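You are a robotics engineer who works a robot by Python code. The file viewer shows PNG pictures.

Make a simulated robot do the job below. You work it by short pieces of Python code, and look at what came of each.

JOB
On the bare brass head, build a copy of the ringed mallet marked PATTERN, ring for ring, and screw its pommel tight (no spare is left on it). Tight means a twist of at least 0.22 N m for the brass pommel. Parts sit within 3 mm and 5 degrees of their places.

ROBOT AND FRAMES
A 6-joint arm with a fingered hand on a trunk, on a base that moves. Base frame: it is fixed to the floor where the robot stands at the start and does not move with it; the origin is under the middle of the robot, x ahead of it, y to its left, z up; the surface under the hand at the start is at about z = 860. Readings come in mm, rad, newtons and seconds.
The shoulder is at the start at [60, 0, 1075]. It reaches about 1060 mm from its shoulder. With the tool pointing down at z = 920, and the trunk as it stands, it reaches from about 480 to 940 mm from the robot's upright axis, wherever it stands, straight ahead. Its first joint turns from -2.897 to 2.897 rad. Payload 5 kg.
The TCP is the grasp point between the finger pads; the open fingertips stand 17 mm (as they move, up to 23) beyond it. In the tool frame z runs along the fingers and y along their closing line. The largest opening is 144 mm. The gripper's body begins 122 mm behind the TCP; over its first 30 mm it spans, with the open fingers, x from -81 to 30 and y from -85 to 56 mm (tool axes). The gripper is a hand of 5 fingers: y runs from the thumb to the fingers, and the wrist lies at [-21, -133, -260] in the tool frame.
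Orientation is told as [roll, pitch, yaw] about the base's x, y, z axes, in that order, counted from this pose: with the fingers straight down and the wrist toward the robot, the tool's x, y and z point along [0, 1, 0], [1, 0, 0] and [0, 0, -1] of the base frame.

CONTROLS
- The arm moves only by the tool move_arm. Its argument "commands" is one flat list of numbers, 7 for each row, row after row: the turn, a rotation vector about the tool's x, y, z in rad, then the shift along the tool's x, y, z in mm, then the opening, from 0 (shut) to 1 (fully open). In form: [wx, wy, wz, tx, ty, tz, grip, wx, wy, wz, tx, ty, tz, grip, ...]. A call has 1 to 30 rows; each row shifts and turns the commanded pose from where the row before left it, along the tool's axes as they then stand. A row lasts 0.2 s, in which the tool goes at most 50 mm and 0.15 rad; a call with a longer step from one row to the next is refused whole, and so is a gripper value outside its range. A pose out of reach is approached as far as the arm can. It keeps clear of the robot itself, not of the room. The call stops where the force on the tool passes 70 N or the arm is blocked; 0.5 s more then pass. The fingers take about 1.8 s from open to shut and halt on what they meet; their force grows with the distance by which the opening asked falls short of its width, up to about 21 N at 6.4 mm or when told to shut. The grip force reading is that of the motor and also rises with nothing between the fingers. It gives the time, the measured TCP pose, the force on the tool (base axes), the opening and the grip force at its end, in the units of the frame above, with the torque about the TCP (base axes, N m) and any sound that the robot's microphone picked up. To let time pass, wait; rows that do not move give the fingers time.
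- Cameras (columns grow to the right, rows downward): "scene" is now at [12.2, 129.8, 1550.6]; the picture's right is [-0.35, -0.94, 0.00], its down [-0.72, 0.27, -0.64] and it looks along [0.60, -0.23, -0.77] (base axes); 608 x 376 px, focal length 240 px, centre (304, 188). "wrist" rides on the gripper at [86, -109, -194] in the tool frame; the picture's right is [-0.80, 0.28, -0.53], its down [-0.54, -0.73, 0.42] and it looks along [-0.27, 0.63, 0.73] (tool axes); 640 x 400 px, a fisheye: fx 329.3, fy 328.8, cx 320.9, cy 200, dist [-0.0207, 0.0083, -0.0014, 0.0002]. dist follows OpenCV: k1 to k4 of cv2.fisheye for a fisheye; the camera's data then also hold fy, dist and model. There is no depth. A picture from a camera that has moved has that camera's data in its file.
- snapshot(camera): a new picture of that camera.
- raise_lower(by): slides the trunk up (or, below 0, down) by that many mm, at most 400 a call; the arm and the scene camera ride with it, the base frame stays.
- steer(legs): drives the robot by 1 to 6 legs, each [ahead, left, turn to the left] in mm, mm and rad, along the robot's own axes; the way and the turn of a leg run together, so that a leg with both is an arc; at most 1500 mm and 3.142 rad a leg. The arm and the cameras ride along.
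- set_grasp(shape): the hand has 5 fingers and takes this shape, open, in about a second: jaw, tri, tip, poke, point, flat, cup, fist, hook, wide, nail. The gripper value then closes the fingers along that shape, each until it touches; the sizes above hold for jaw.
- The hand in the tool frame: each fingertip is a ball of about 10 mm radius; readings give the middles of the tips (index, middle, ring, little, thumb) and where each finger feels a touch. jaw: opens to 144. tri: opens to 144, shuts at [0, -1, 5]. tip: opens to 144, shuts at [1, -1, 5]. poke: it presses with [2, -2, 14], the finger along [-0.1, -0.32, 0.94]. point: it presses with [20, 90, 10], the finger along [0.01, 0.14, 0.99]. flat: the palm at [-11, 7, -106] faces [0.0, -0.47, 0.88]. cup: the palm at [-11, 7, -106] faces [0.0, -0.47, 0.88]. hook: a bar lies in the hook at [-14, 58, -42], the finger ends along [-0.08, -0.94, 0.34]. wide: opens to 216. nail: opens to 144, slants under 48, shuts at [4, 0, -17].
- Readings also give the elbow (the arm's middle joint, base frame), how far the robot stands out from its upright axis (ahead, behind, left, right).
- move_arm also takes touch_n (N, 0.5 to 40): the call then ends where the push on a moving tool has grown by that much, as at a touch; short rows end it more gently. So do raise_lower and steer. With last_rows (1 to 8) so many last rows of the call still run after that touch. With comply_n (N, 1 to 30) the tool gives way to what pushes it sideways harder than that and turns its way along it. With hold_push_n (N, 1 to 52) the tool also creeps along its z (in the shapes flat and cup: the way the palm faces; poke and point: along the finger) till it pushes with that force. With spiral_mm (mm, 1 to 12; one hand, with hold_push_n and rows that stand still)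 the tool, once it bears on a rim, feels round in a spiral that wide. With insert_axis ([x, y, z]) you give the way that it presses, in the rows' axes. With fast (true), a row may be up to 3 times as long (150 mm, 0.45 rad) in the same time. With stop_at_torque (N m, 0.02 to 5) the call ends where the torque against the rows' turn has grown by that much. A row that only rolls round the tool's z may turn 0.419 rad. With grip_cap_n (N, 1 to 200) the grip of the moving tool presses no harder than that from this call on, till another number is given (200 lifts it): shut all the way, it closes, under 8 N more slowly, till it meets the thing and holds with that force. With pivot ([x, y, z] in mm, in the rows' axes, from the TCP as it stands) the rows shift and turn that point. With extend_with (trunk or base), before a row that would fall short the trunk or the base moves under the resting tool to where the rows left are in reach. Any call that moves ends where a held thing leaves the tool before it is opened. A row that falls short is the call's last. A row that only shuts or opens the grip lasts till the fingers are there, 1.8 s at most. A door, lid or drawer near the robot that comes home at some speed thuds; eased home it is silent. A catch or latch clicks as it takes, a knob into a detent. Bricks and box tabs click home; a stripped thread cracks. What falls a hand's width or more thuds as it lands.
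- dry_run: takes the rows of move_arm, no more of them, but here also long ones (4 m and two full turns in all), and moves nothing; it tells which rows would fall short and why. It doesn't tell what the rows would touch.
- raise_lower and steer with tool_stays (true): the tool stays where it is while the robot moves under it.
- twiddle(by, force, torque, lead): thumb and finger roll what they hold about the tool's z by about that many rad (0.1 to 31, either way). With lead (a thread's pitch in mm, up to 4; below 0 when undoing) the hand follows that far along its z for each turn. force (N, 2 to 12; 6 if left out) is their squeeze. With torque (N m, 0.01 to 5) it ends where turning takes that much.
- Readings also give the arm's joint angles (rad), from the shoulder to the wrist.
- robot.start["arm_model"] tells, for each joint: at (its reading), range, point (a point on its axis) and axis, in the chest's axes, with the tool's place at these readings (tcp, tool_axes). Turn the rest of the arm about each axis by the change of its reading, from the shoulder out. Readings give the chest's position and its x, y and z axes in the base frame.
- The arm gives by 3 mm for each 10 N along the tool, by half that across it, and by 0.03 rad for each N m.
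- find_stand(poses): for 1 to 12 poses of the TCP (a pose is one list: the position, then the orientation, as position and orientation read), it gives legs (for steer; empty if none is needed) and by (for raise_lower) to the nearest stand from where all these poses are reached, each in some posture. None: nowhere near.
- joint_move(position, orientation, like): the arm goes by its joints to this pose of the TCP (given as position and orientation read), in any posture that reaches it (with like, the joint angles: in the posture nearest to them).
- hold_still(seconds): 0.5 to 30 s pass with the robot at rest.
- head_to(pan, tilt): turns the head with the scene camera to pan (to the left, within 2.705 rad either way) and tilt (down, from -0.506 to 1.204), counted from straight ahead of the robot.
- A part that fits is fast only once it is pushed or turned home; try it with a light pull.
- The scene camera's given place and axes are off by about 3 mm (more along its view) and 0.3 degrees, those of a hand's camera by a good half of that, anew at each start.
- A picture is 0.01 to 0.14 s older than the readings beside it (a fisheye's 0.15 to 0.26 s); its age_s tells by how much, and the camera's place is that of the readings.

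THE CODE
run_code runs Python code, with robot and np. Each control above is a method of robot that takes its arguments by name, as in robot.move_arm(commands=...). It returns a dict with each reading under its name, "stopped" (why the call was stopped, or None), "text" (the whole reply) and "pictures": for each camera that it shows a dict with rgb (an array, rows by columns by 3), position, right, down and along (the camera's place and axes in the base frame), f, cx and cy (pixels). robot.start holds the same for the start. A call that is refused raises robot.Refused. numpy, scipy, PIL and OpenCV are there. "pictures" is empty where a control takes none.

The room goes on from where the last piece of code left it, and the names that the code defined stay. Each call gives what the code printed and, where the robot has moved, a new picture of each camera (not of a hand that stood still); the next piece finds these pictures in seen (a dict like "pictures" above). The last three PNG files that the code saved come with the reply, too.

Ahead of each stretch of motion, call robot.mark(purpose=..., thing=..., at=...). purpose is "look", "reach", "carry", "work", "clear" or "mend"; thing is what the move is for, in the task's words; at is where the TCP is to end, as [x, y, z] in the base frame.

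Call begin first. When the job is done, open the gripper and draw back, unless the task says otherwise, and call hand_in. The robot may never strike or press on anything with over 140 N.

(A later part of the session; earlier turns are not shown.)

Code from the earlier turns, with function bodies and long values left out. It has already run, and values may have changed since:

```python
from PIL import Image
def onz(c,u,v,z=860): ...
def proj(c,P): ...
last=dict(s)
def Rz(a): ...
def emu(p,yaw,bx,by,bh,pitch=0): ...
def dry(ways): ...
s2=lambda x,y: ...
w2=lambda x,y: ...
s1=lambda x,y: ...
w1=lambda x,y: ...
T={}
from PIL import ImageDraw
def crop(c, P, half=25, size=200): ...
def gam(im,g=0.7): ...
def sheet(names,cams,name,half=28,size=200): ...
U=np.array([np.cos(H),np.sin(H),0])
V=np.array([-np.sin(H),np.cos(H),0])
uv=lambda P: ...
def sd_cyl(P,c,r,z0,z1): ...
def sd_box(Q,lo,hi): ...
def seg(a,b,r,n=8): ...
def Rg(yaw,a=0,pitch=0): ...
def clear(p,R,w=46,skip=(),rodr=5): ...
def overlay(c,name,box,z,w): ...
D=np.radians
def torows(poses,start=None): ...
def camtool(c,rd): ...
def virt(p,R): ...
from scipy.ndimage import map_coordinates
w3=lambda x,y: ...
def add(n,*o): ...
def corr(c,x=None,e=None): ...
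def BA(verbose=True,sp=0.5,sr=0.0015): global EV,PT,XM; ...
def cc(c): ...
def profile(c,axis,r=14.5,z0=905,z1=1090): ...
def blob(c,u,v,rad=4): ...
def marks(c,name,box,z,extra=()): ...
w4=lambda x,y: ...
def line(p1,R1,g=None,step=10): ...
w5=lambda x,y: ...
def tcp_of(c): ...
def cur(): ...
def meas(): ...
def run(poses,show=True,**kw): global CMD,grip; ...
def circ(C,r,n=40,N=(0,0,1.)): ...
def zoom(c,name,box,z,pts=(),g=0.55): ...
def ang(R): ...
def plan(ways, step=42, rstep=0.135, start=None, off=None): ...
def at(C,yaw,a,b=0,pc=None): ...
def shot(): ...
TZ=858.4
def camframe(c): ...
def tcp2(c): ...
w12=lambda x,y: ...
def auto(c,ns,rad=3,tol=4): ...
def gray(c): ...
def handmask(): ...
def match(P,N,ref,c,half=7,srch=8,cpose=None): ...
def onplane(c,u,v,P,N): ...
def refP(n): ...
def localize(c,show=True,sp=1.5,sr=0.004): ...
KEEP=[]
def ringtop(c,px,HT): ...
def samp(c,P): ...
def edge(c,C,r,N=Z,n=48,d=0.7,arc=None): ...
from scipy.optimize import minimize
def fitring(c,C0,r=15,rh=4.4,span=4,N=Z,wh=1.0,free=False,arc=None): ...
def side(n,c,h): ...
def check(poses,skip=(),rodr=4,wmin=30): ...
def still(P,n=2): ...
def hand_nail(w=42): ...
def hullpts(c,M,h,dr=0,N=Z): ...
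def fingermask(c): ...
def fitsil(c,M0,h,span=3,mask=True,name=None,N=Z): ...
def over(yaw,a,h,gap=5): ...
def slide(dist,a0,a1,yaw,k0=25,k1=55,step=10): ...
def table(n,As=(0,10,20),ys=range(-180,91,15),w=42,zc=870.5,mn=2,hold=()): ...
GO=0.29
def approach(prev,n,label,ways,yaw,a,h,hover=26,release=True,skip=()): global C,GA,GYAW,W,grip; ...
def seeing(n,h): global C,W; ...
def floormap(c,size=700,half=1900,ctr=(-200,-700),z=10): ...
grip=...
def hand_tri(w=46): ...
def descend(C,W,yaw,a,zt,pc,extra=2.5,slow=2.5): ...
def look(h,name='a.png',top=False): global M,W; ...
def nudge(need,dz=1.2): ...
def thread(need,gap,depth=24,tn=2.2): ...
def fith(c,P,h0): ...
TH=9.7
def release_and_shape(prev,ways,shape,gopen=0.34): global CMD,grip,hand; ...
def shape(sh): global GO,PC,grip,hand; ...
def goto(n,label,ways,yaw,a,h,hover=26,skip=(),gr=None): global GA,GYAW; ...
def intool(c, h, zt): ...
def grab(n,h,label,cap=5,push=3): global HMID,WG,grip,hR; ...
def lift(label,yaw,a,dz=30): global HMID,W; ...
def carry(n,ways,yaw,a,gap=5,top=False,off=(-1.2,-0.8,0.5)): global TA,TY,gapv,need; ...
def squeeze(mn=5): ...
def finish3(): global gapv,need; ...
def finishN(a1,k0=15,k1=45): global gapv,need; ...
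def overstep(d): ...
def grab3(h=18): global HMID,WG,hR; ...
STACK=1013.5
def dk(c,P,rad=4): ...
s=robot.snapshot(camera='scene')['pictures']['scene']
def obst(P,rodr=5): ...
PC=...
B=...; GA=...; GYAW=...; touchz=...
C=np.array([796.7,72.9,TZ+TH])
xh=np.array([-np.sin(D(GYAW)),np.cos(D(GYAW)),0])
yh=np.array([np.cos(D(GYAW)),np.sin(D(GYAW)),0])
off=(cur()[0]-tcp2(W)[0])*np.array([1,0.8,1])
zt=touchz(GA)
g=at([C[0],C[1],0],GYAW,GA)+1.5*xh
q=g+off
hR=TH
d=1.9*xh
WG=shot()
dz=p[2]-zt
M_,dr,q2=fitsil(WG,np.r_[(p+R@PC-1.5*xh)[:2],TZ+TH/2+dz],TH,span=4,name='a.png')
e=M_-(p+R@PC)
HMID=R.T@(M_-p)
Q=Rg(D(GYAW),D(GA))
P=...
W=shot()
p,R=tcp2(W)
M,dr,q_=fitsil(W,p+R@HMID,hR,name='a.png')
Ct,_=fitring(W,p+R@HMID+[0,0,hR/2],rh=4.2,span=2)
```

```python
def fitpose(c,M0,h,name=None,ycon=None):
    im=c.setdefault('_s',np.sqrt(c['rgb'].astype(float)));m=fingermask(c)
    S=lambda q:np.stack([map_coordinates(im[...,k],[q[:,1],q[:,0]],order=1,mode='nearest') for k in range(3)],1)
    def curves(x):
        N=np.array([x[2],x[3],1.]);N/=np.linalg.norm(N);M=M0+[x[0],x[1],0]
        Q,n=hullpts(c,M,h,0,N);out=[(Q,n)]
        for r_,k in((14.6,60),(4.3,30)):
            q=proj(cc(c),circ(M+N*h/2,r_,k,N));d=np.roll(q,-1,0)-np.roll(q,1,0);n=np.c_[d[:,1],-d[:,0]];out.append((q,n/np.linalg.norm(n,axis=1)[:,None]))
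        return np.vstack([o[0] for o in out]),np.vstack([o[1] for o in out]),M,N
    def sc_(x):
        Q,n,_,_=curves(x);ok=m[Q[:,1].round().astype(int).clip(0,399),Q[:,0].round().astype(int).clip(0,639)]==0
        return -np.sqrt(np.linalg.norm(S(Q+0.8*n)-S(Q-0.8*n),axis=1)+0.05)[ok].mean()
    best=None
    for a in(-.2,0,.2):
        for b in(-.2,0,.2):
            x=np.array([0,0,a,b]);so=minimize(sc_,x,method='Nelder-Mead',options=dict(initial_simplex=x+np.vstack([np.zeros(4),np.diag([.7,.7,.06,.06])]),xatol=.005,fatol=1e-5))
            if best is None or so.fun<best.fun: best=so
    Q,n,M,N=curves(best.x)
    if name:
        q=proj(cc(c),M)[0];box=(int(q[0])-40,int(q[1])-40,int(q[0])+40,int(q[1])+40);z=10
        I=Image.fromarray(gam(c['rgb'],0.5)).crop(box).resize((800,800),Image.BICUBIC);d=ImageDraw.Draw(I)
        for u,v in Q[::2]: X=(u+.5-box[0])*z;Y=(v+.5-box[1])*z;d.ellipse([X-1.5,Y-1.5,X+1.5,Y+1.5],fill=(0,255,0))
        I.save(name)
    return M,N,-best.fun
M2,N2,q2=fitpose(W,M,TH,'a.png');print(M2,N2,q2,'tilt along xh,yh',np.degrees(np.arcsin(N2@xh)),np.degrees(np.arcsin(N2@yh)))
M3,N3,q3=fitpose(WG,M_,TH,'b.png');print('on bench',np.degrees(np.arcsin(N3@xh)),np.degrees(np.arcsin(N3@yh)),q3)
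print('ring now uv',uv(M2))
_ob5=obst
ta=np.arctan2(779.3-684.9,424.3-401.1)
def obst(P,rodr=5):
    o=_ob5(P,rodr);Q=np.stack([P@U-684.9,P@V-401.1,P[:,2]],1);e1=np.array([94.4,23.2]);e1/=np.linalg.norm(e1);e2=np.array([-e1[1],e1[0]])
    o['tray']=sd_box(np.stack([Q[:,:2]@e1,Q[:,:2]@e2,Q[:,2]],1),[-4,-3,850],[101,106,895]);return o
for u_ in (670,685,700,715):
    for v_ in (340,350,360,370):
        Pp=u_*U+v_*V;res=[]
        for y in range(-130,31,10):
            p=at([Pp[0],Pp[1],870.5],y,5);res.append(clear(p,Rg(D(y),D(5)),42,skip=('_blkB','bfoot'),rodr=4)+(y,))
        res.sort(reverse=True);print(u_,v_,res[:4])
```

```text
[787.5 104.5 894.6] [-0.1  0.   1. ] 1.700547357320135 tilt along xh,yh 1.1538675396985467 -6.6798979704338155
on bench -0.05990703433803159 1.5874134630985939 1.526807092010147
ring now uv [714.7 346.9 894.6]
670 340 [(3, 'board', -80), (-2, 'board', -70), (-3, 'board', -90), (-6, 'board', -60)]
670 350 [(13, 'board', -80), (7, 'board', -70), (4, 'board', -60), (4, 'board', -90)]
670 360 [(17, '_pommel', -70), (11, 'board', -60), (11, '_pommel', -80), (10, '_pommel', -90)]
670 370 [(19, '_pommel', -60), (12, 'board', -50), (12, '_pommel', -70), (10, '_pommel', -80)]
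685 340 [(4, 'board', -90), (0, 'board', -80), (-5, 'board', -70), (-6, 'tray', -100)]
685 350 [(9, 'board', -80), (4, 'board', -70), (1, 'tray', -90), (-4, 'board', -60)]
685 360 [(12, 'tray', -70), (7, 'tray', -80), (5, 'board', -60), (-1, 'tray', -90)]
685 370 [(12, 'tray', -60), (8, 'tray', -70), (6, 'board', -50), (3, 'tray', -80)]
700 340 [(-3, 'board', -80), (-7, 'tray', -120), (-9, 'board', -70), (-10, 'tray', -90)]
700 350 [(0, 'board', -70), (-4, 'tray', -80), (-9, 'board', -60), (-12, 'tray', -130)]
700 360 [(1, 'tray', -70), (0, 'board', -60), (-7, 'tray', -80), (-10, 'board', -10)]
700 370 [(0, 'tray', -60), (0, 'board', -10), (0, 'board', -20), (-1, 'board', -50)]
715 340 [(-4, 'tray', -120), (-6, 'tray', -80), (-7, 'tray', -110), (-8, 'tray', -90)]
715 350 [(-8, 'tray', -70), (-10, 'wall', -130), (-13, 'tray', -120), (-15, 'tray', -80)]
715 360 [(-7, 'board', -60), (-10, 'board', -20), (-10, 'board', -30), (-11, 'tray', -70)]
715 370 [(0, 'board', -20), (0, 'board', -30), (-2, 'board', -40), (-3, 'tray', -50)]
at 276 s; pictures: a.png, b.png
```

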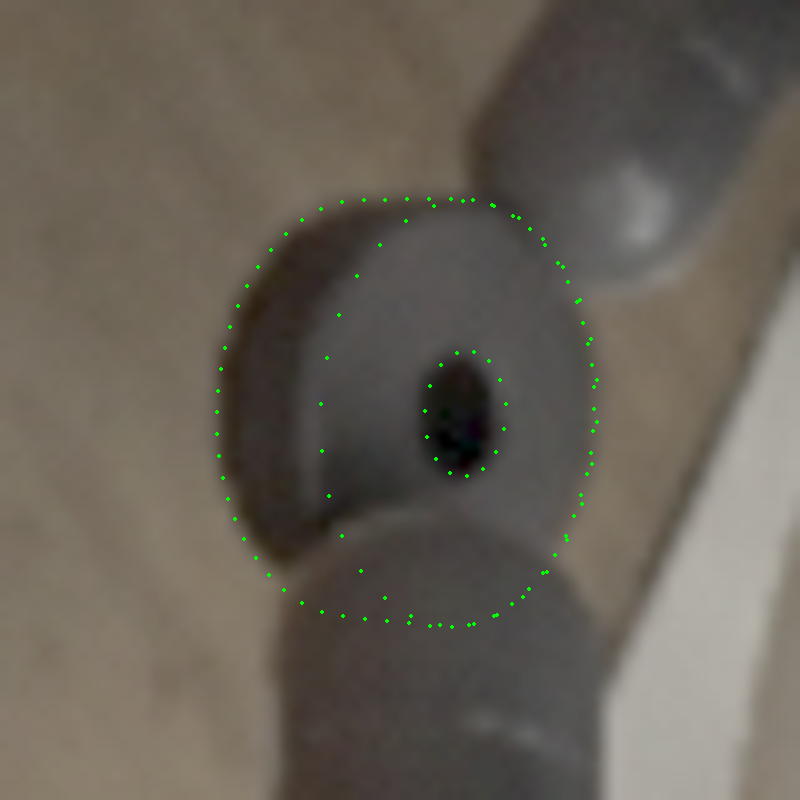

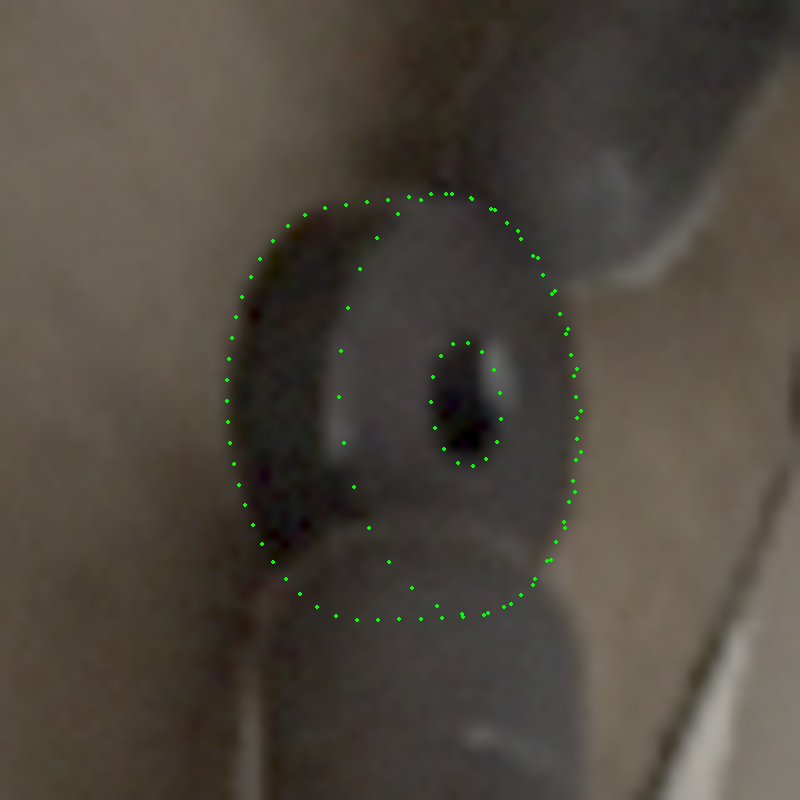

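```python
# pommel from the present views
zoom(W,'a.png',(150,345,240,400),10,g=0.5)
print(uv(T['pommel']))
res=[]
for u_ in range(590,701,10):
    for v_ in range(300,451,10):
        Pp=u_*U+v_*V
        o=obst(np.array([[Pp[0],Pp[1],863.]]));dr_=min(v[0] for k,v in o.items() if k not in('_blkB',))-15
        if dr_<12: continue
        for y in range(-120,31,10):
            c1=clear(at([Pp[0],Pp[1],870.5],y,5),Rg(D(y),D(5)),42,skip=('_blkB',),rodr=4)
            if c1[0]<10: continue
            c0=clear(at([Pp[0],Pp[1],871.5],y,-25),Rg(D(y),D(-25)),42,skip=('_blkB',),rodr=4)
            res.append((min(c0[0],c1[0]),u_,v_,y,c0,c1))
res.sort(reverse=True)
for x in res[:25]: print(x)
```

```text
[601.6 357.5 872. ]
(19, 670, 370, -60, (20, 'tray'), (19, '_pommel'))
(16, 660, 380, -50, (21, 'tray'), (16, '_pommel'))
(15, 660, 370, -60, (19, '_pommel'), (15, '_pommel'))
(15, 660, 360, -70, (19, '_pommel'), (15, '_pommel'))
(12, 670, 370, -50, (20, '_pommel'), (12, 'board'))
(12, 670, 360, -70, (12, 'tray'), (17, '_pommel'))
(12, 660, 380, -40, (16, '_pommel'), (12, '_pommel'))
(11, 680, 370, -60, (11, 'tray'), (16, 'board'))
(11, 670, 360, -60, (21, '_pommel'), (11, 'board'))
(11, 660, 380, -60, (22, 'tray'), (11, '_pommel'))
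(11, 660, 370, -50, (14, '_pommel'), (11, '_pommel'))
(11, 660, 360, -60, (13, '_pommel'), (11, '_pommel'))
(11, 650, 390, -40, (11, 'tray'), (11, 'tray'))
(11, 650, 380, -50, (16, '_pommel'), (11, '_pommel'))
(10, 670, 370, -70, (10, 'tray'), (12, '_pommel'))
(10, 660, 370, -70, (18, 'tray'), (10, '_pommel'))
(10, 660, 360, -80, (11, 'tray'), (10, '_pommel'))
(10, 660, 350, -70, (14, '_pommel'), (10, 'board'))
(10, 650, 380, -40, (10, '_pommel'), (10, '_pommel'))
(10, 650, 370, -60, (13, '_pommel'), (10, '_pommel'))
(10, 650, 360, -70, (11, '_pommel'), (10, '_pommel'))
(8, 630, 440, -90, (8, 'tray'), (12, '_pommel'))
(5, 670, 350, -80, (5, 'tray'), (13, 'board'))
(4, 680, 360, -70, (4, 'tray'), (15, 'board'))
(3, 680, 370, -70, (3, 'tray'), (12, 'tray'))
at 276 s; pictures: a.png
```

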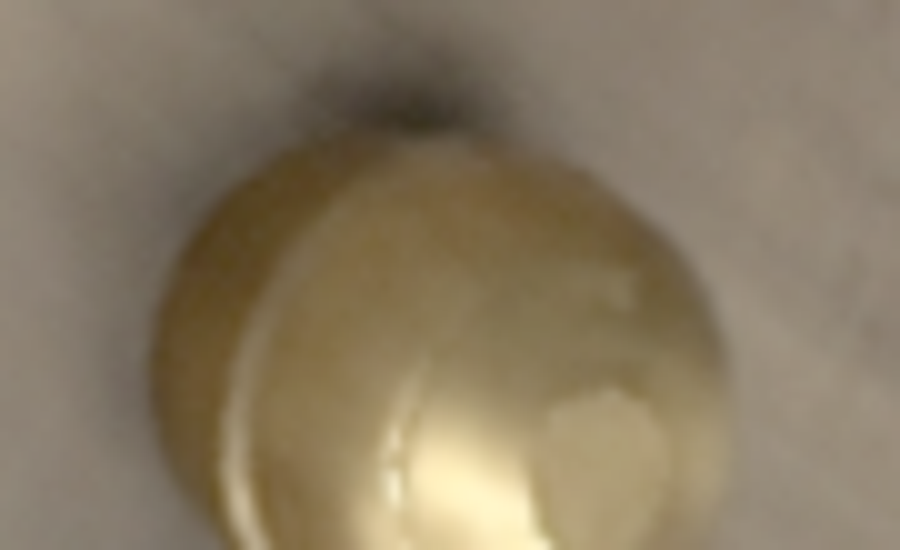

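```python
for c_,px in ((W,(195.5,386)),): 
    for z in (868,872,876): print(z,uv(onz(cc(c_),*px,z)),np.linalg.norm(onz(cc(c_),*px,z)-c_['position'])*28.5/329)
Pn=667*U+370*V
off=cur()[0]-tcp2(W)[0];print(off)
g=at([Pn[0],Pn[1],0],-60,-25);g[2]=touchz(-25);q=g+off*[1,0.5,1]
p,R=cur()
P=plan([((p[0]+q[0])/2-3,(p[1]+q[1])/2+3,p[2]+4,-36,-25,0,0),(q[0],q[1],q[2]+20,-58,-25,0,0),(q[0],q[1],q[2]+5,-60,-25,0,0)],step=14,rstep=0.11)
ok=check(P,skip=('_blkB',),wmin=23);print([np.round(uv(x[0])).tolist() for x in P])
```

```text
868 [604.6 353.3 868. ] 17.542334685774755
872 [604.  356.2 872. ] 17.106890162306318
876 [603.5 359.2 876. ] 16.67144632444575
[-1.4 -1.3  3.2]
10 rows 24boar 26boar 25boar 26boar 27boar 27tray 27tray 27tray 25_pom 25_pom | would fall short: row 5, 6, 7, 8, 9 (row 5: the arm is stretched; short by 5.0 mm and 0.087 rad; no clear posture reaches the last pose from here; it does with the base 141.0 mm ahead and 141.0 to the left; it does with the tool turned by [0.262, -0.454, 0.0] rad about the base axes; with extend_with the robot looks for a place from which the rows are in reach)
[[711.0, 338.0, 894.0], [704.0, 341.0, 896.0], [697.0, 344.0, 896.0], [690.0, 347.0, 896.0], [683.0, 350.0, 896.0], [675.0, 354.0, 895.0], [668.0, 357.0, 891.0], [661.0, 360.0, 885.0], [660.0, 360.0, 873.0], [660.0, 360.0, 866.0]]
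at 276 s; pictures: scene, wrist
```

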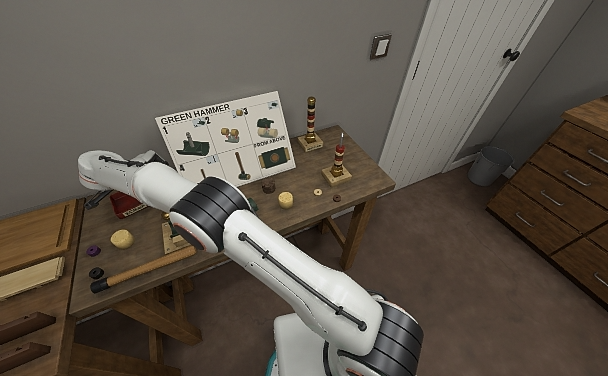

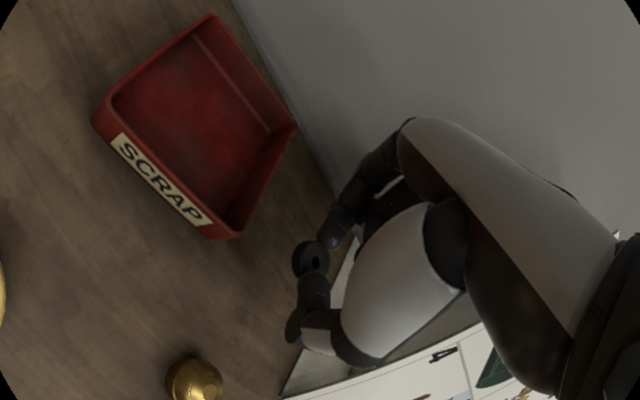

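```python
S=robot.snapshot(camera='scene')['pictures']['scene']
for px in [(227,211),(235,222.5),(257.5,208),(250,198.5),(241,205)]: print(px,uv(onz(cc(s),*px,TZ+8)).round())
_ob6=obst
def obst(P,rodr=5):
    o=_ob6(P,rodr);Q=np.stack([P@U,P@V,P[:,2]],1);o['shell']=sd_box(Q,[475,65,850],[560,175,893]);return o
T['pommel']=604*U+356*V+[0,0,872]
res=[]
for u_ in range(420,641,20):
    for v_ in range(-220,241,20):
        Pp=u_*U+v_*V
        o=obst(np.array([[Pp[0],Pp[1],863.]]));dr_=min(v[0] for k,v in o.items() if k not in('_blkB',))-15
        if dr_<20: continue
        for y in (-55,-45,-35,-25,-15,-5):
            c1=clear(at([Pp[0],Pp[1],870.5],y,6),Rg(D(y),D(6)),42,skip=('_blkB',),rodr=4)
            if c1[0]<12: continue
            c0=clear(at([Pp[0],Pp[1],871.5],y,-25),Rg(D(y),D(-25)),42,skip=('_blkB',),rodr=4)
            res.append((min(c0[0],c1[0]),u_,v_,y,c0,c1))
res.sort(reverse=True)
for x in res[:14]: print(x)
print()
for x in [x for x in res if x[2]>0][:10]: print(x)
```

```text
(227, 211) [531. 162. 866.]
(235, 222.5) [472. 149. 866.]
(257.5, 208) [497.  62. 866.]
(250, 198.5) [550.  73. 866.]
(241, 205) [535. 111. 866.]
(24, 480, -100, -15, (26, 'y2'), (24, '_creamt1'))
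(24, 480, -100, -25, (25, 'y2'), (24, '_creamt1'))
(23, 500, -100, -5, (23, 'bb'), (30, '_creamt1'))
(23, 440, -80, -55, (23, 'y2'), (28, '_creamt1'))
(22, 460, -100, -25, (22, 'y2'), (23, '_creamt1'))
(22, 460, -100, -35, (29, 'y2'), (22, '_creamt1'))
(22, 460, -100, -45, (24, 'y2'), (22, '_creamt1'))
(22, 440, -100, -35, (22, 'y2'), (22, '_creamt1'))
(21, 500, -120, -25, (22, '_creamt1'), (21, '_creamt1'))
(21, 420, -80, -55, (21, 'y2'), (28, '_creamt1'))
(20, 420, -100, -35, (20, 'y2'), (24, '_creamt1'))
(20, 420, -120, -15, (20, 'y2'), (22, '_creamt1'))
(19, 500, -100, -15, (19, 'y2'), (28, '_creamt1'))
(19, 480, -100, -5, (19, 'y2'), (26, '_creamt1'))
at 276 s; pictures: none, as the robot has not moved
```

```python
Pn=484*U-102*V;GYAW=-22
g=at([Pn[0],Pn[1],0],GYAW,-25);g[2]=touchz(-25);q=g+[-1.2,-0.5,2]
P=plan([(*B(660,338,935),-10,-25,0,0),(*B(603,285,975),-14,-25,0,0),(*B(560,150,975),-18,-25,0,0),(*B(505,-40,940),-21,-25,0,0),(q[0]+2,q[1]+6,q[2]+32,GYAW,-25,0,0),(q[0],q[1],q[2]+9,GYAW,-25,0,0)],step=34)
ok=check(P,skip=('_blkB',),wmin=23)
if ok:
    robot.mark(purpose='mend',thing='thin black ring, askew in the pinch: set it flat in the open',at=[float(x) for x in g])
    r=run(still(P,1))
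    W=shot();EV[id(W)]=np.zeros(6);KEEP.append(W);p,R=tcp2(W);M2,N2,q2=fitpose(W,p+R@np.array([7.4,-2.6,-9.3]),TH,'a.png');print(M2,N2,q2,R.T@(M2-p),cur()[0]-p)
```

```text
19 rows 25boar 29boar 38boar 50boar 40grod 38grod 46grod 63boar 69boar 76boar 82shel 77shel 64bb 53bb 43y2 31y2 22y2 22y2 28y2 | every row is in reach
t 281.2 stop: None | pos [424.1, -262.4, 866.0] aim [ 423.4 -259.7  868.9] ang [-22.1 -25.4  -0.1] F [0.2, -0.5, -1.1] M [-0.03, 0.03, -0.01] w 20.7 gf 2.7
  tips [3.6, 19.6, -16.5] [3.9, -22.9, -17.9] ['touch: [[4.3, 12.3, -14.7], -, -, -, [3.0, -14.9, -7.5]]']
[ 426.1 -248.6  870.8] [-0.1  0.1  1. ] 1.5653620795145937 [ 8.6 -2.6 -9.9] [-0.5  0.9  3.4]
at 281 s; pictures: scene, wrist, a.png
```

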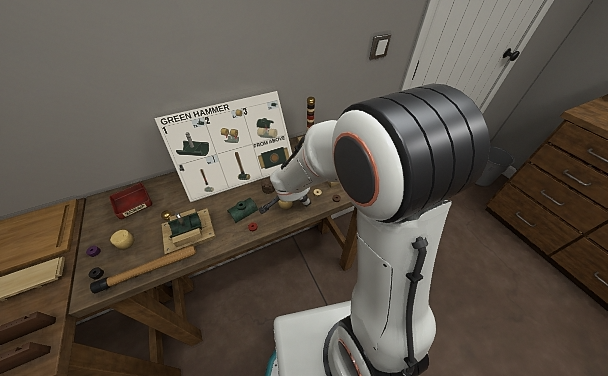

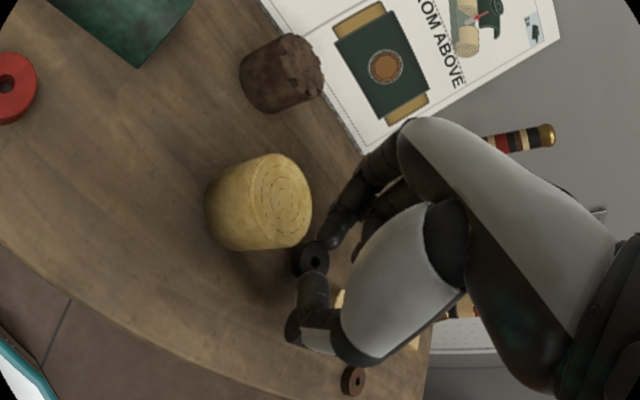

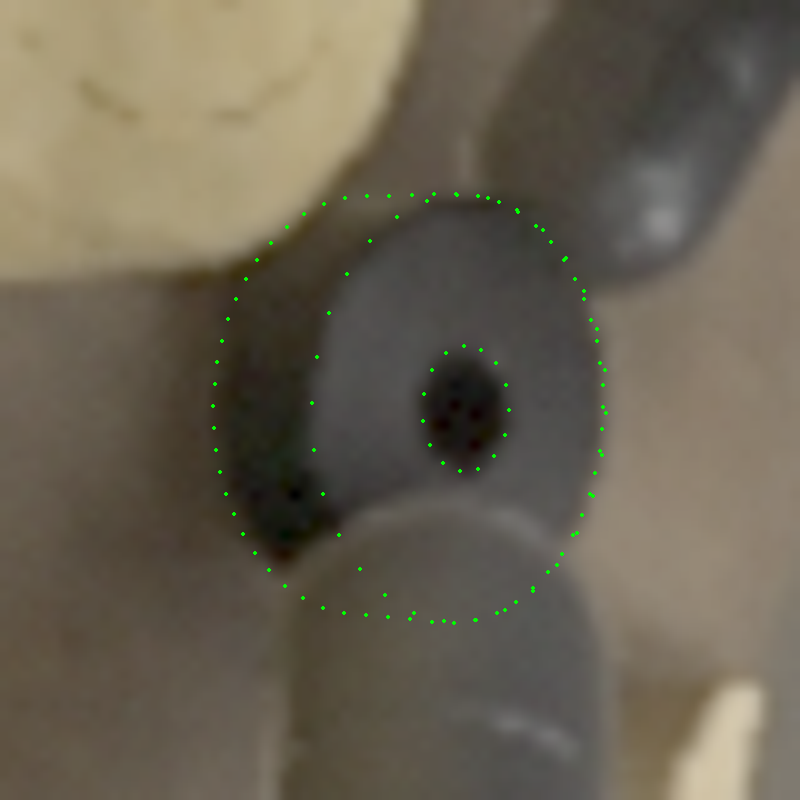

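```python
p,R=cur()
r=run([(p+[0,0,-k],R,0.) for k in (2.5,4.5,5.8,7,8.2,9.4,10.6,11.8)],touch_n=2)
p,R=cur();c0=p+R@PC
# open, then roll upright about the line through the fingertips, a little above the bench
rel=[(p,R,GO)]
run(rel)
P=[]
for i,a in enumerate(np.linspace(-25,6,6)[1:]):
    Q=Rg(D(GYAW),D(a));P.append((c0+[0,0,4.5 if i else 3]-Q@PC,Q,GO))
GA=6
if check(P,skip=('_blkB',),wmin=42):
    r=run(still(P,2))
    Tn=c0.copy();T['blkB']=np.array([426.,-249,868]);seeing('blkB',TH)
    M_,dr,q2=fitsil(W,np.r_[C[:2],TZ+TH/2],TH,span=3,name='b.png');print('sil',M_,dr,q2,'tips',tcp2(W)[0]+tcp2(W)[1]@PC)
```

```text
t 282.5 stop: stopped in row 4: the force on the tool changed by as much as was asked; the commanded pose now lies on the row's line, as far along as the tool got | pos [423.1, -259.4, 862.8] aim [ 423.4 -259.7  857.1] ang [-22.1 -25.2  -0.2] F [-0.3, -0.1, 0.6] M [-0.04, 0.06, -0.01] w 21.4 gf 2.8
  tips [3.8, 21.1, -15.9] [3.5, -22.6, -17.8] ['touch: [[3.4, 13.0, -14.3], -, -, -, [2.1, -15.2, -8.4]]', "stopped in row 4: the force on the tool changed by as much as was asked; the commanded pose now lies on the row's line, as far along as the tool got"]
t 284.2 stop: None | pos [423.1, -259.5, 862.6] aim [ 423.4 -259.7  862.8] ang [-22.1 -25.2  -0.2] F [-1.1, 1.0, 0.0] M [-0.03, 0.03, 0.01] w 40.7 gf 0.0
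  tips [1.7, 31.0, -16.4] [1.7, -32.3, -18.1] ['mean force: [0.18, -0.37, 0.37]']
5 rows 30y2 35y2 38y2 38y2 34_cre | would fall short: row 4, 5 (row 4: the arm can't take that pose from this posture; short by 1.0 mm and 0.087 rad; another posture of the arm reaches the last pose; with extend_with the robot looks for a place from which the rows are in reach)
at 284 s; pictures: scene, wrist
```

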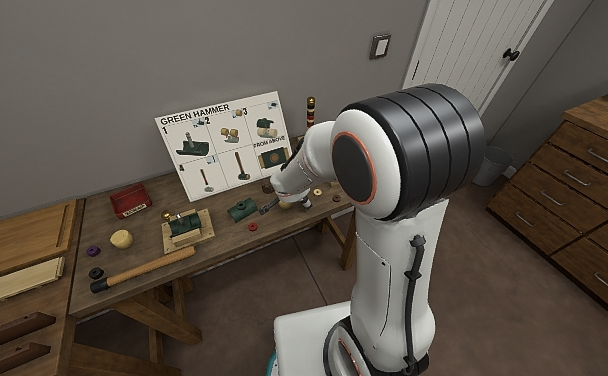

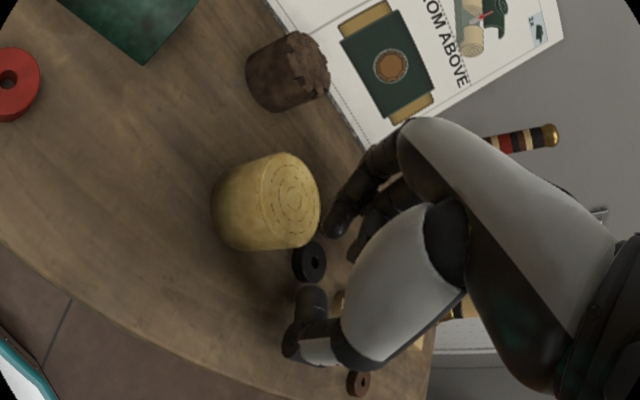

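```python
print(last['joint angles'],[j['range'] for j in robot.start['arm_model']['joints']] if 'joints' in robot.start['arm_model'] else robot.start['arm_model'].keys())
W=shot();EV[id(W)]=np.zeros(6);KEEP.append(W)
M_,dr,q2=fitsil(W,np.r_[425.5,-249,TZ+TH/2],TH,span=4,name='a.png');print(M_,dr,q2,tcp2(W)[0],c0)
T['blkB']=np.array([M_[0],M_[1],868.])
for y in (-22,-30,-40,-50,-60,-75):
  for a1 in (6,2):
    P=[]
    n=7
    for i in range(1,n+1):
        Q=Rg(D(-22+(y+22)*i/n),D(-25+(a1+25)*i/n));P.append((c0+[0,0,3]-Q@PC,Q,GO))
    print(y,a1,end=' ');check(P,skip=('_blkB',),wmin=42)
```

```text
[-0.244, 0.188, 0.0, 2.323, -1.806, 0.456, 1.365] dict_keys(['at', 'range', 'point', 'axis', 'slides', 'tcp', 'tool_axes'])
[ 426.  -252.2  863.2] -0.6 1.69 [ 423.6 -261.1  861. ] [ 426.1 -249.6  876.4]
-22 6 7 rows 30y2 34y2 36y2 38y2 38y2 36_cre 32_cre | would fall short: row 5, 6, 7 (row 5: the arm can't take that pose from this posture; short by 1.0 mm and 0.07 rad; another posture of the arm reaches the last pose; with extend_with the robot looks for a place from which the rows are in reach)
-22 2 7 rows 30y2 33y2 36y2 38y2 38y2 38y2 36_cre | would fall short: row 6, 7 (row 6: the arm can't take that pose from this posture; short by 1.0 mm and 0.052 rad; another posture of the arm reaches the last pose; with extend_with the robot looks for a place from which the rows are in reach)
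-30 6 7 rows 30y2 33y2 34y2 36y2 35y2 34y2 32_cre | would fall short: row 6, 7 (row 6: the arm can't take that pose from this posture; short by 1.0 mm and 0.07 rad; another posture of the arm reaches the last pose; with extend_with the robot looks for a place from which the rows are in reach)
-30 2 7 rows 30y2 32y2 33y2 35y2 35y2 34y2 34y2 | would fall short: row 7 (row 7: the arm can't take that pose from this posture; short by 1.0 mm and 0.052 rad; another posture of the arm reaches the last pose; with extend_with the robot looks for a place from which the rows are in reach)
-40 6 7 rows 29y2 31y2 31y2 32y2 31y2 30y2 29y2 | every row is in reach
-40 2 7 rows 29y2 30y2 31y2 31y2 31y2 30y2 29y2 | every row is in reach
-50 6 7 rows 29y2 29y2 28y2 27y2 27y2 25y2 23y2 | every row is in reach
-50 2 7 rows 29y2 28y2 27y2 26y2 25y2 24y2 23y2 | every row is in reach
-60 6 7 rows 28y2 26y2 24y2 22y2 21y2 19y2 14y2 | every row is in reach
-60 2 7 rows 28y2 26y2 23y2 21y2 19y2 17y2 14y2 | every row is in reach
-75 6 7 rows 26y2 22y2 19y2 15y2 12y2 6y2 0y2 | every row is in reach
-75 2 7 rows 26y2 22y2 18y2 14y2 10y2 5y2 -1y2 | every row is in reach
at 284 s; pictures: scene, wrist, a.png
```

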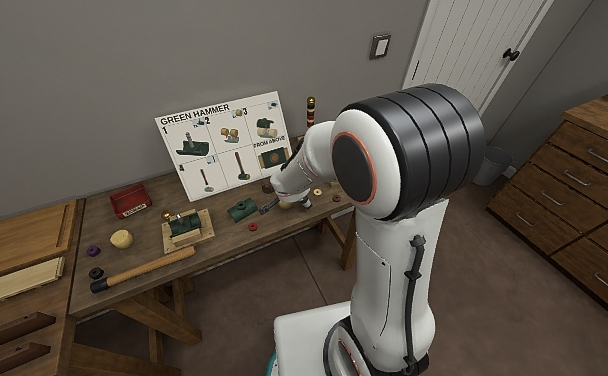

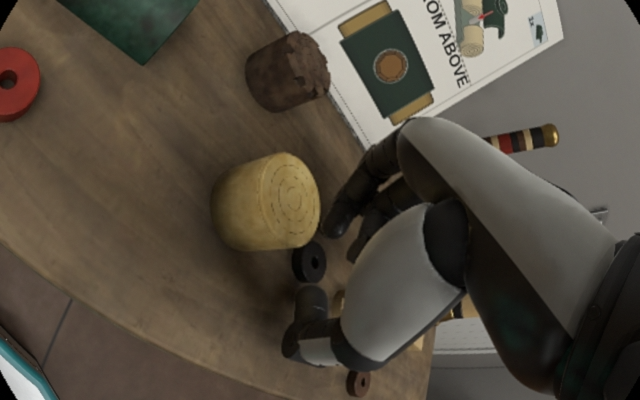

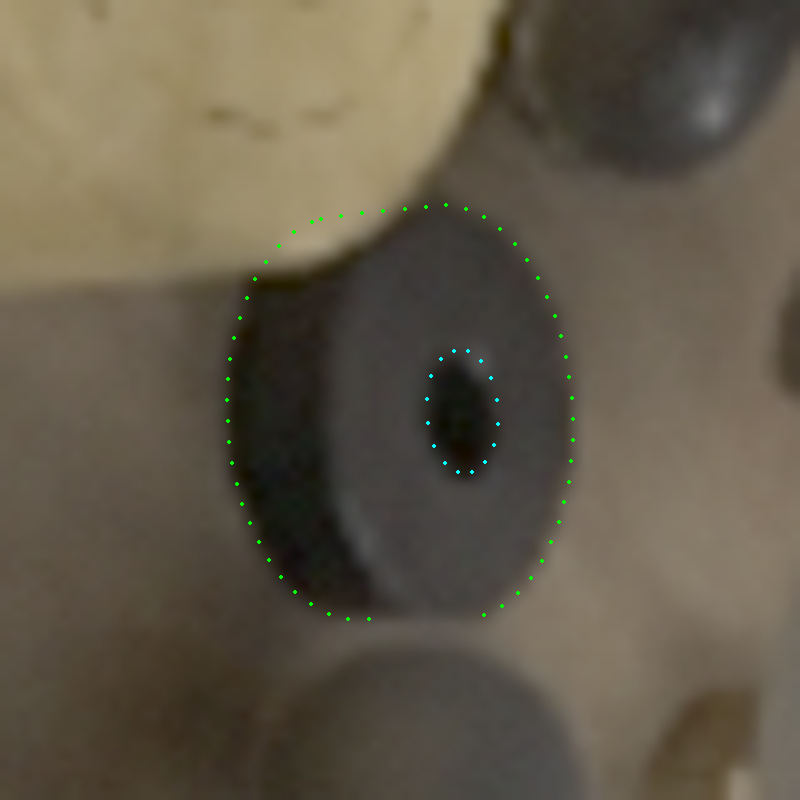

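```python
GYAW,GA=-43,6.5
robot.mark(purpose='mend',thing='thin black ring: upright pinch',at=[426.,-252.,854.])
P=[];n=6;ce=np.array([425.8,-251.,c0[2]+3.5])
for i in range(1,n+1):
    Q=Rg(D(-22+(GYAW+22)*i/n),D(-25+(GA+25)*i/n));P.append((c0+(ce-c0)*min(1,i/2)-Q@PC,Q,GO))
if check(P,skip=('_blkB',),wmin=42):
    r=run(still(P,2))
    seeing('blkB',TH)
    M_,dr,q2=fitsil(W,np.r_[C[:2],TZ+TH/2],TH,span=3,name='b.png');print('sil',M_,dr,q2,'tips',tcp2(W)[0]+tcp2(W)[1]@PC)
```

```text
6 rows 29y2 31y2 32y2 32y2 30y2 28y2 | every row is in reach
t 286.0 stop: None | pos [427.2, -253.2, 863.1] aim [ 425.5 -253.2  862.9] ang [-42.7   6.8   0.2] F [-0.4, -0.1, 0.7] M [0.0, 0.0, -0.04] w 40.7 gf 0.1
  tips [1.7, 31.0, -16.4] [1.7, -32.3, -18.1] ['mean force: [-0.38, -0.04, 0.22]']
ring [ 427.6 -249.9  868.1] 2.79 map [ 426.  -252.2  868. ] off [-1.8 -0.2  1.4]
sil [ 427.8 -249.9  863.2] -0.17 1.41 tips [ 427.5 -251.   878.5]
at 286 s; pictures: scene, wrist, a.png, b.png
```

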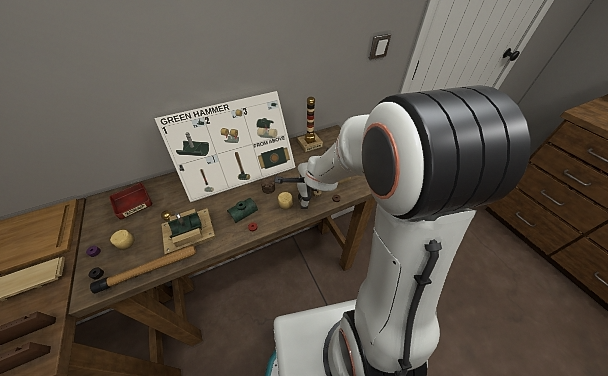

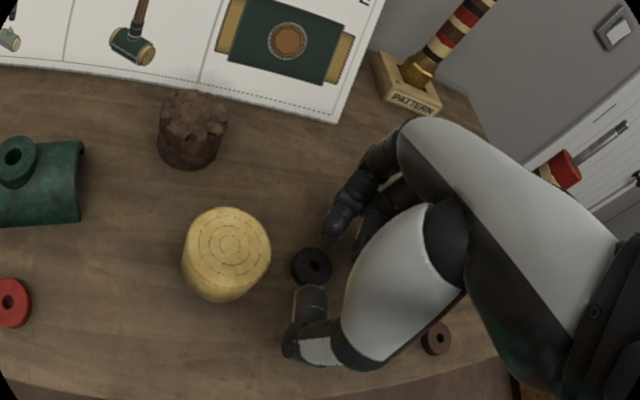

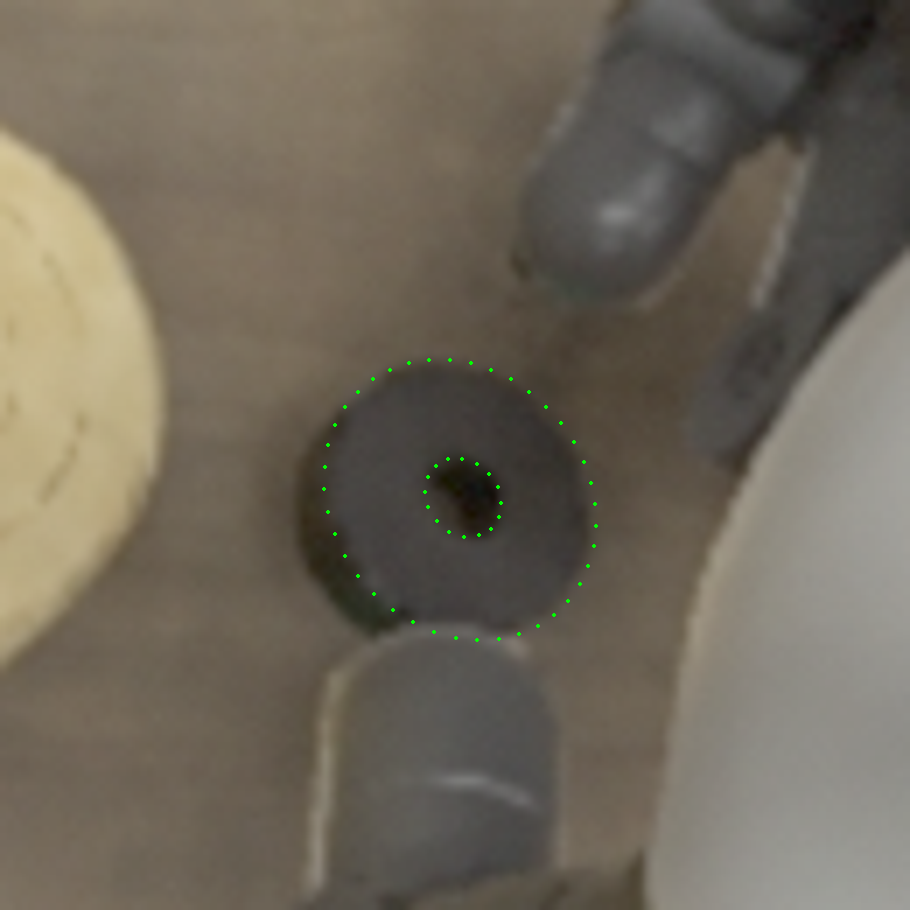

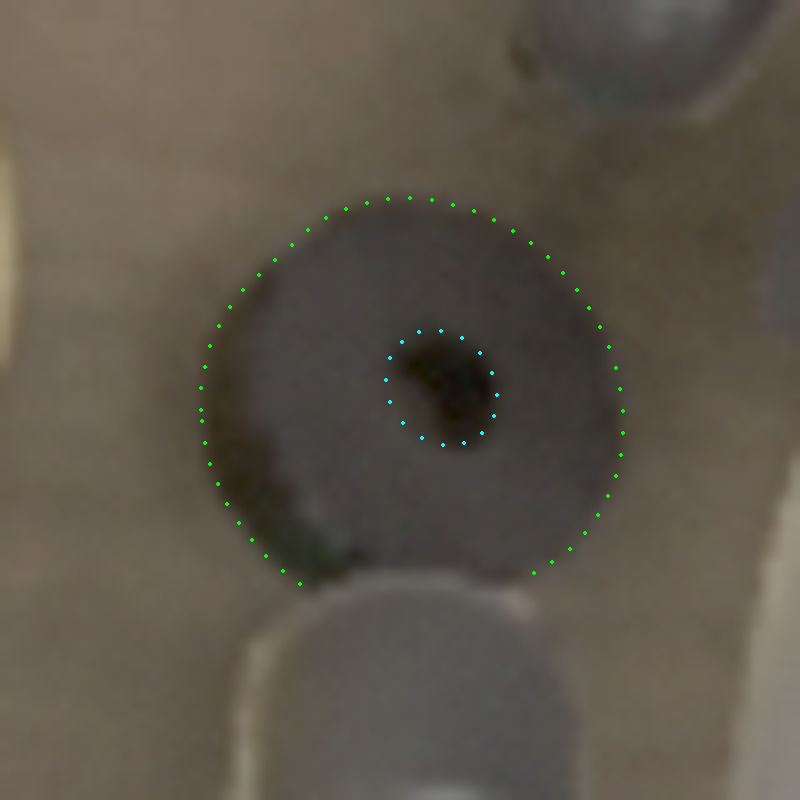

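```python
ok=grab('blkB',TH,'thin black ring');print(ok)
if ok:
    lift('thin black ring',GYAW,GA)
    p,R=tcp2(W);M2,N2,q2=fitpose(W,p+R@HMID,TH,'b.png');print(M2,np.degrees(N2[:2]),q2,R.T@(M2-p))
```

```text
t 288.1 stop: stopped in row 7: the force on the tool changed by as much as was asked; the commanded pose now lies on the row's line, as far along as the tool got | pos [427.2, -251.9, 854.4] aim [ 425.6 -252.2  851.8] ang [-43.2   7.    0.7] F [-0.7, -0.4, 0.3] M [-0.02, 0.02, 0.01] w 40.9 gf 0.0
  tips [2.0, 31.5, -16.4] [1.7, -32.3, -18.1] ['touch: [[7.8, 26.2, -5.8], -, -, -, -]', "stopped in row 7: the force on the tool changed by as much as was asked; the commanded pose now lies on the row's line, as far along as the tool got"]
touch z 854.4 854.0 ring in tool [ 1.8 -2.6 -9.4] ex -0.9 ey -1.4
t 290.1 stop: None | pos [425.7, -252.2, 854.2] aim [ 425.6 -252.2  854.4] ang [-42.9   6.6   0.6] F [0.3, -0.7, 2.2] M [0.01, 0.0, 0.0] w 24.7 gf 5.1
  tips [4.2, 20.9, -16.3] [2.4, -26.0, -18.0] ['touch: [[1.7, 14.5, -15.8], -, -, -, [5.4, -16.7, -15.4]]']
HMID [ 1.6 -1.4 -9.4]
True
t 291.4 stop: None | pos [427.2, -253.2, 884.0] aim [ 425.7 -252.2  884.2] ang [-43.    6.6  -0.5] F [0.6, -0.2, -0.3] M [-0.01, 0.01, 0.0] w 21.7 gf 5.0
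  tips [3.8, 18.7, -16.2] [2.2, -23.8, -18.2] ['touch: [[1.6, 11.6, -9.8], -, -, -, [3.8, -17.0, -8.2]]']
now sil [ 5.7 -3.6 -9. ] -0.19 1.53 top [ 5.6 -4.3 -9. ]
[ 427.6 -246.5  893.1] [-8.4 -2.3] 1.4479701591309644 [ 5.7 -3.8 -9. ]
at 291 s; pictures: scene, wrist, a.png, b.png
```

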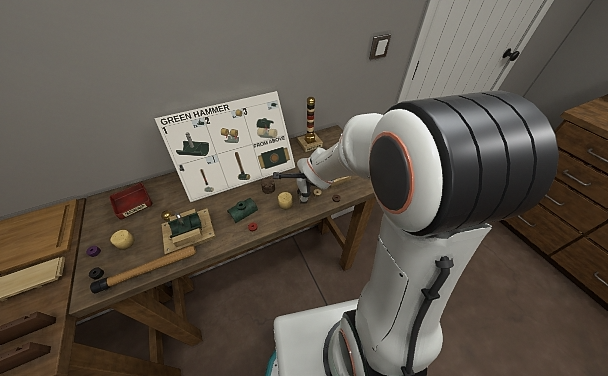

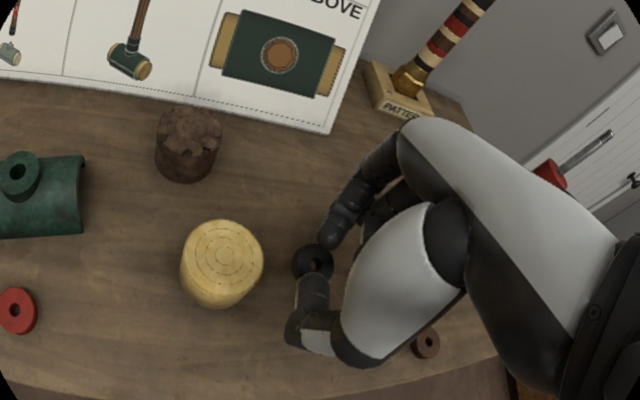

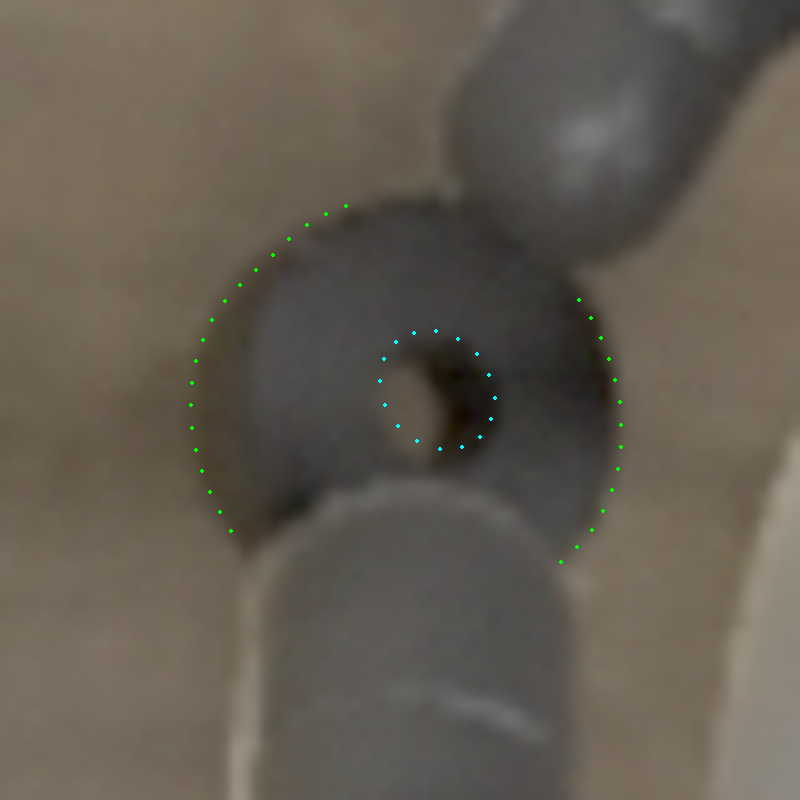

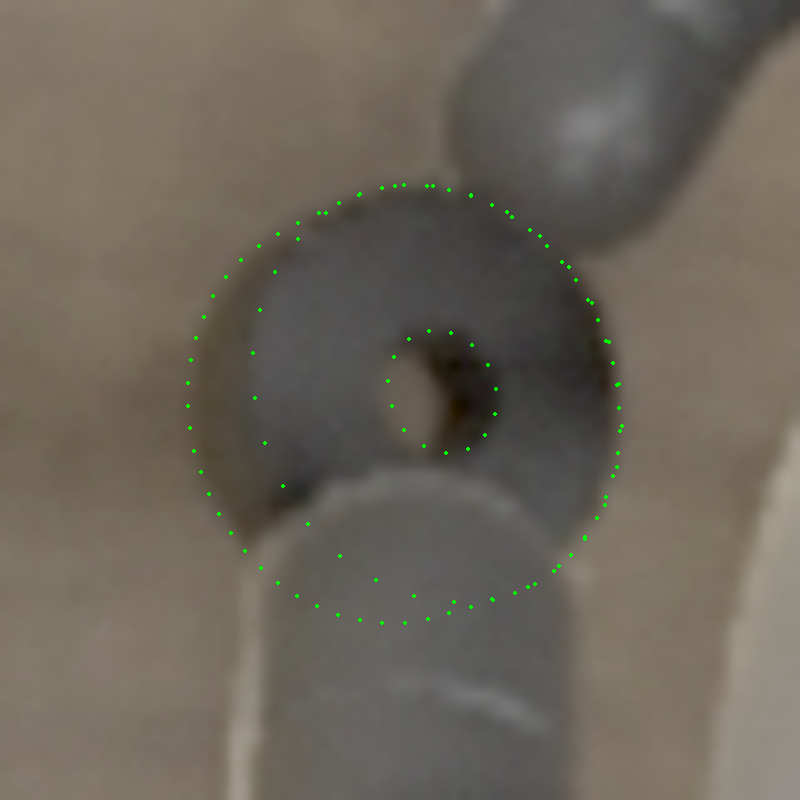

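```python
ims=[]
for nm,c_ in (('red lift',KEEP[37]),('red rod',KEEP[38]),('cream lift',KEEP[50]),('cream rod',KEEP[52]),('blk1 rod',KEEP[18]),('now',W)):
    p,R=tcp2(c_);M2,N2,q2=fitpose(c_,p+R@np.array([3.5,-2.5,-9.2]),TH,'t.png');y_=D(ang(R)[0]);xh_=np.array([-np.sin(y_),np.cos(y_),0]);yh_=np.array([np.cos(y_),np.sin(y_),0])
    print(nm,R.T@(M2-p),'tilt',np.degrees([N2@xh_,N2@yh_]),round(q2,2),ang(R));ims.append(np.array(Image.open('t.png').resize((480,480))))
Image.fromarray(np.vstack([np.hstack(ims[:3]),np.hstack(ims[3:])])).save('a.png')
```

```text
red lift [ 3.9 -2.1 -9.1] tilt [1.7 2. ] 1.55 [-94.    7.2   0. ]
red rod [ 4.  -2.3 -9.1] tilt [ 1.7 -1.1] 1.42 [-41.7   7.    0.2]
cream lift [ 3.1 -2.2 -9.3] tilt [ 0.2 -0.8] 1.59 [-50.    7.2   0. ]
cream rod [ 2.8 -2.3 -9.3] tilt [ 1.6 -0.7] 1.5 [-41.9   7.    0.6]
blk1 rod [ 0.6 -1.6 -9.4] tilt [2.  1.3] 1.69 [-37.6   4.9  -0.2]
now [ 5.7 -3.7 -8.9] tilt [-9. -7.] 1.45 [-43.    6.7  -0.4]
at 291 s; pictures: t.png, a.png
```

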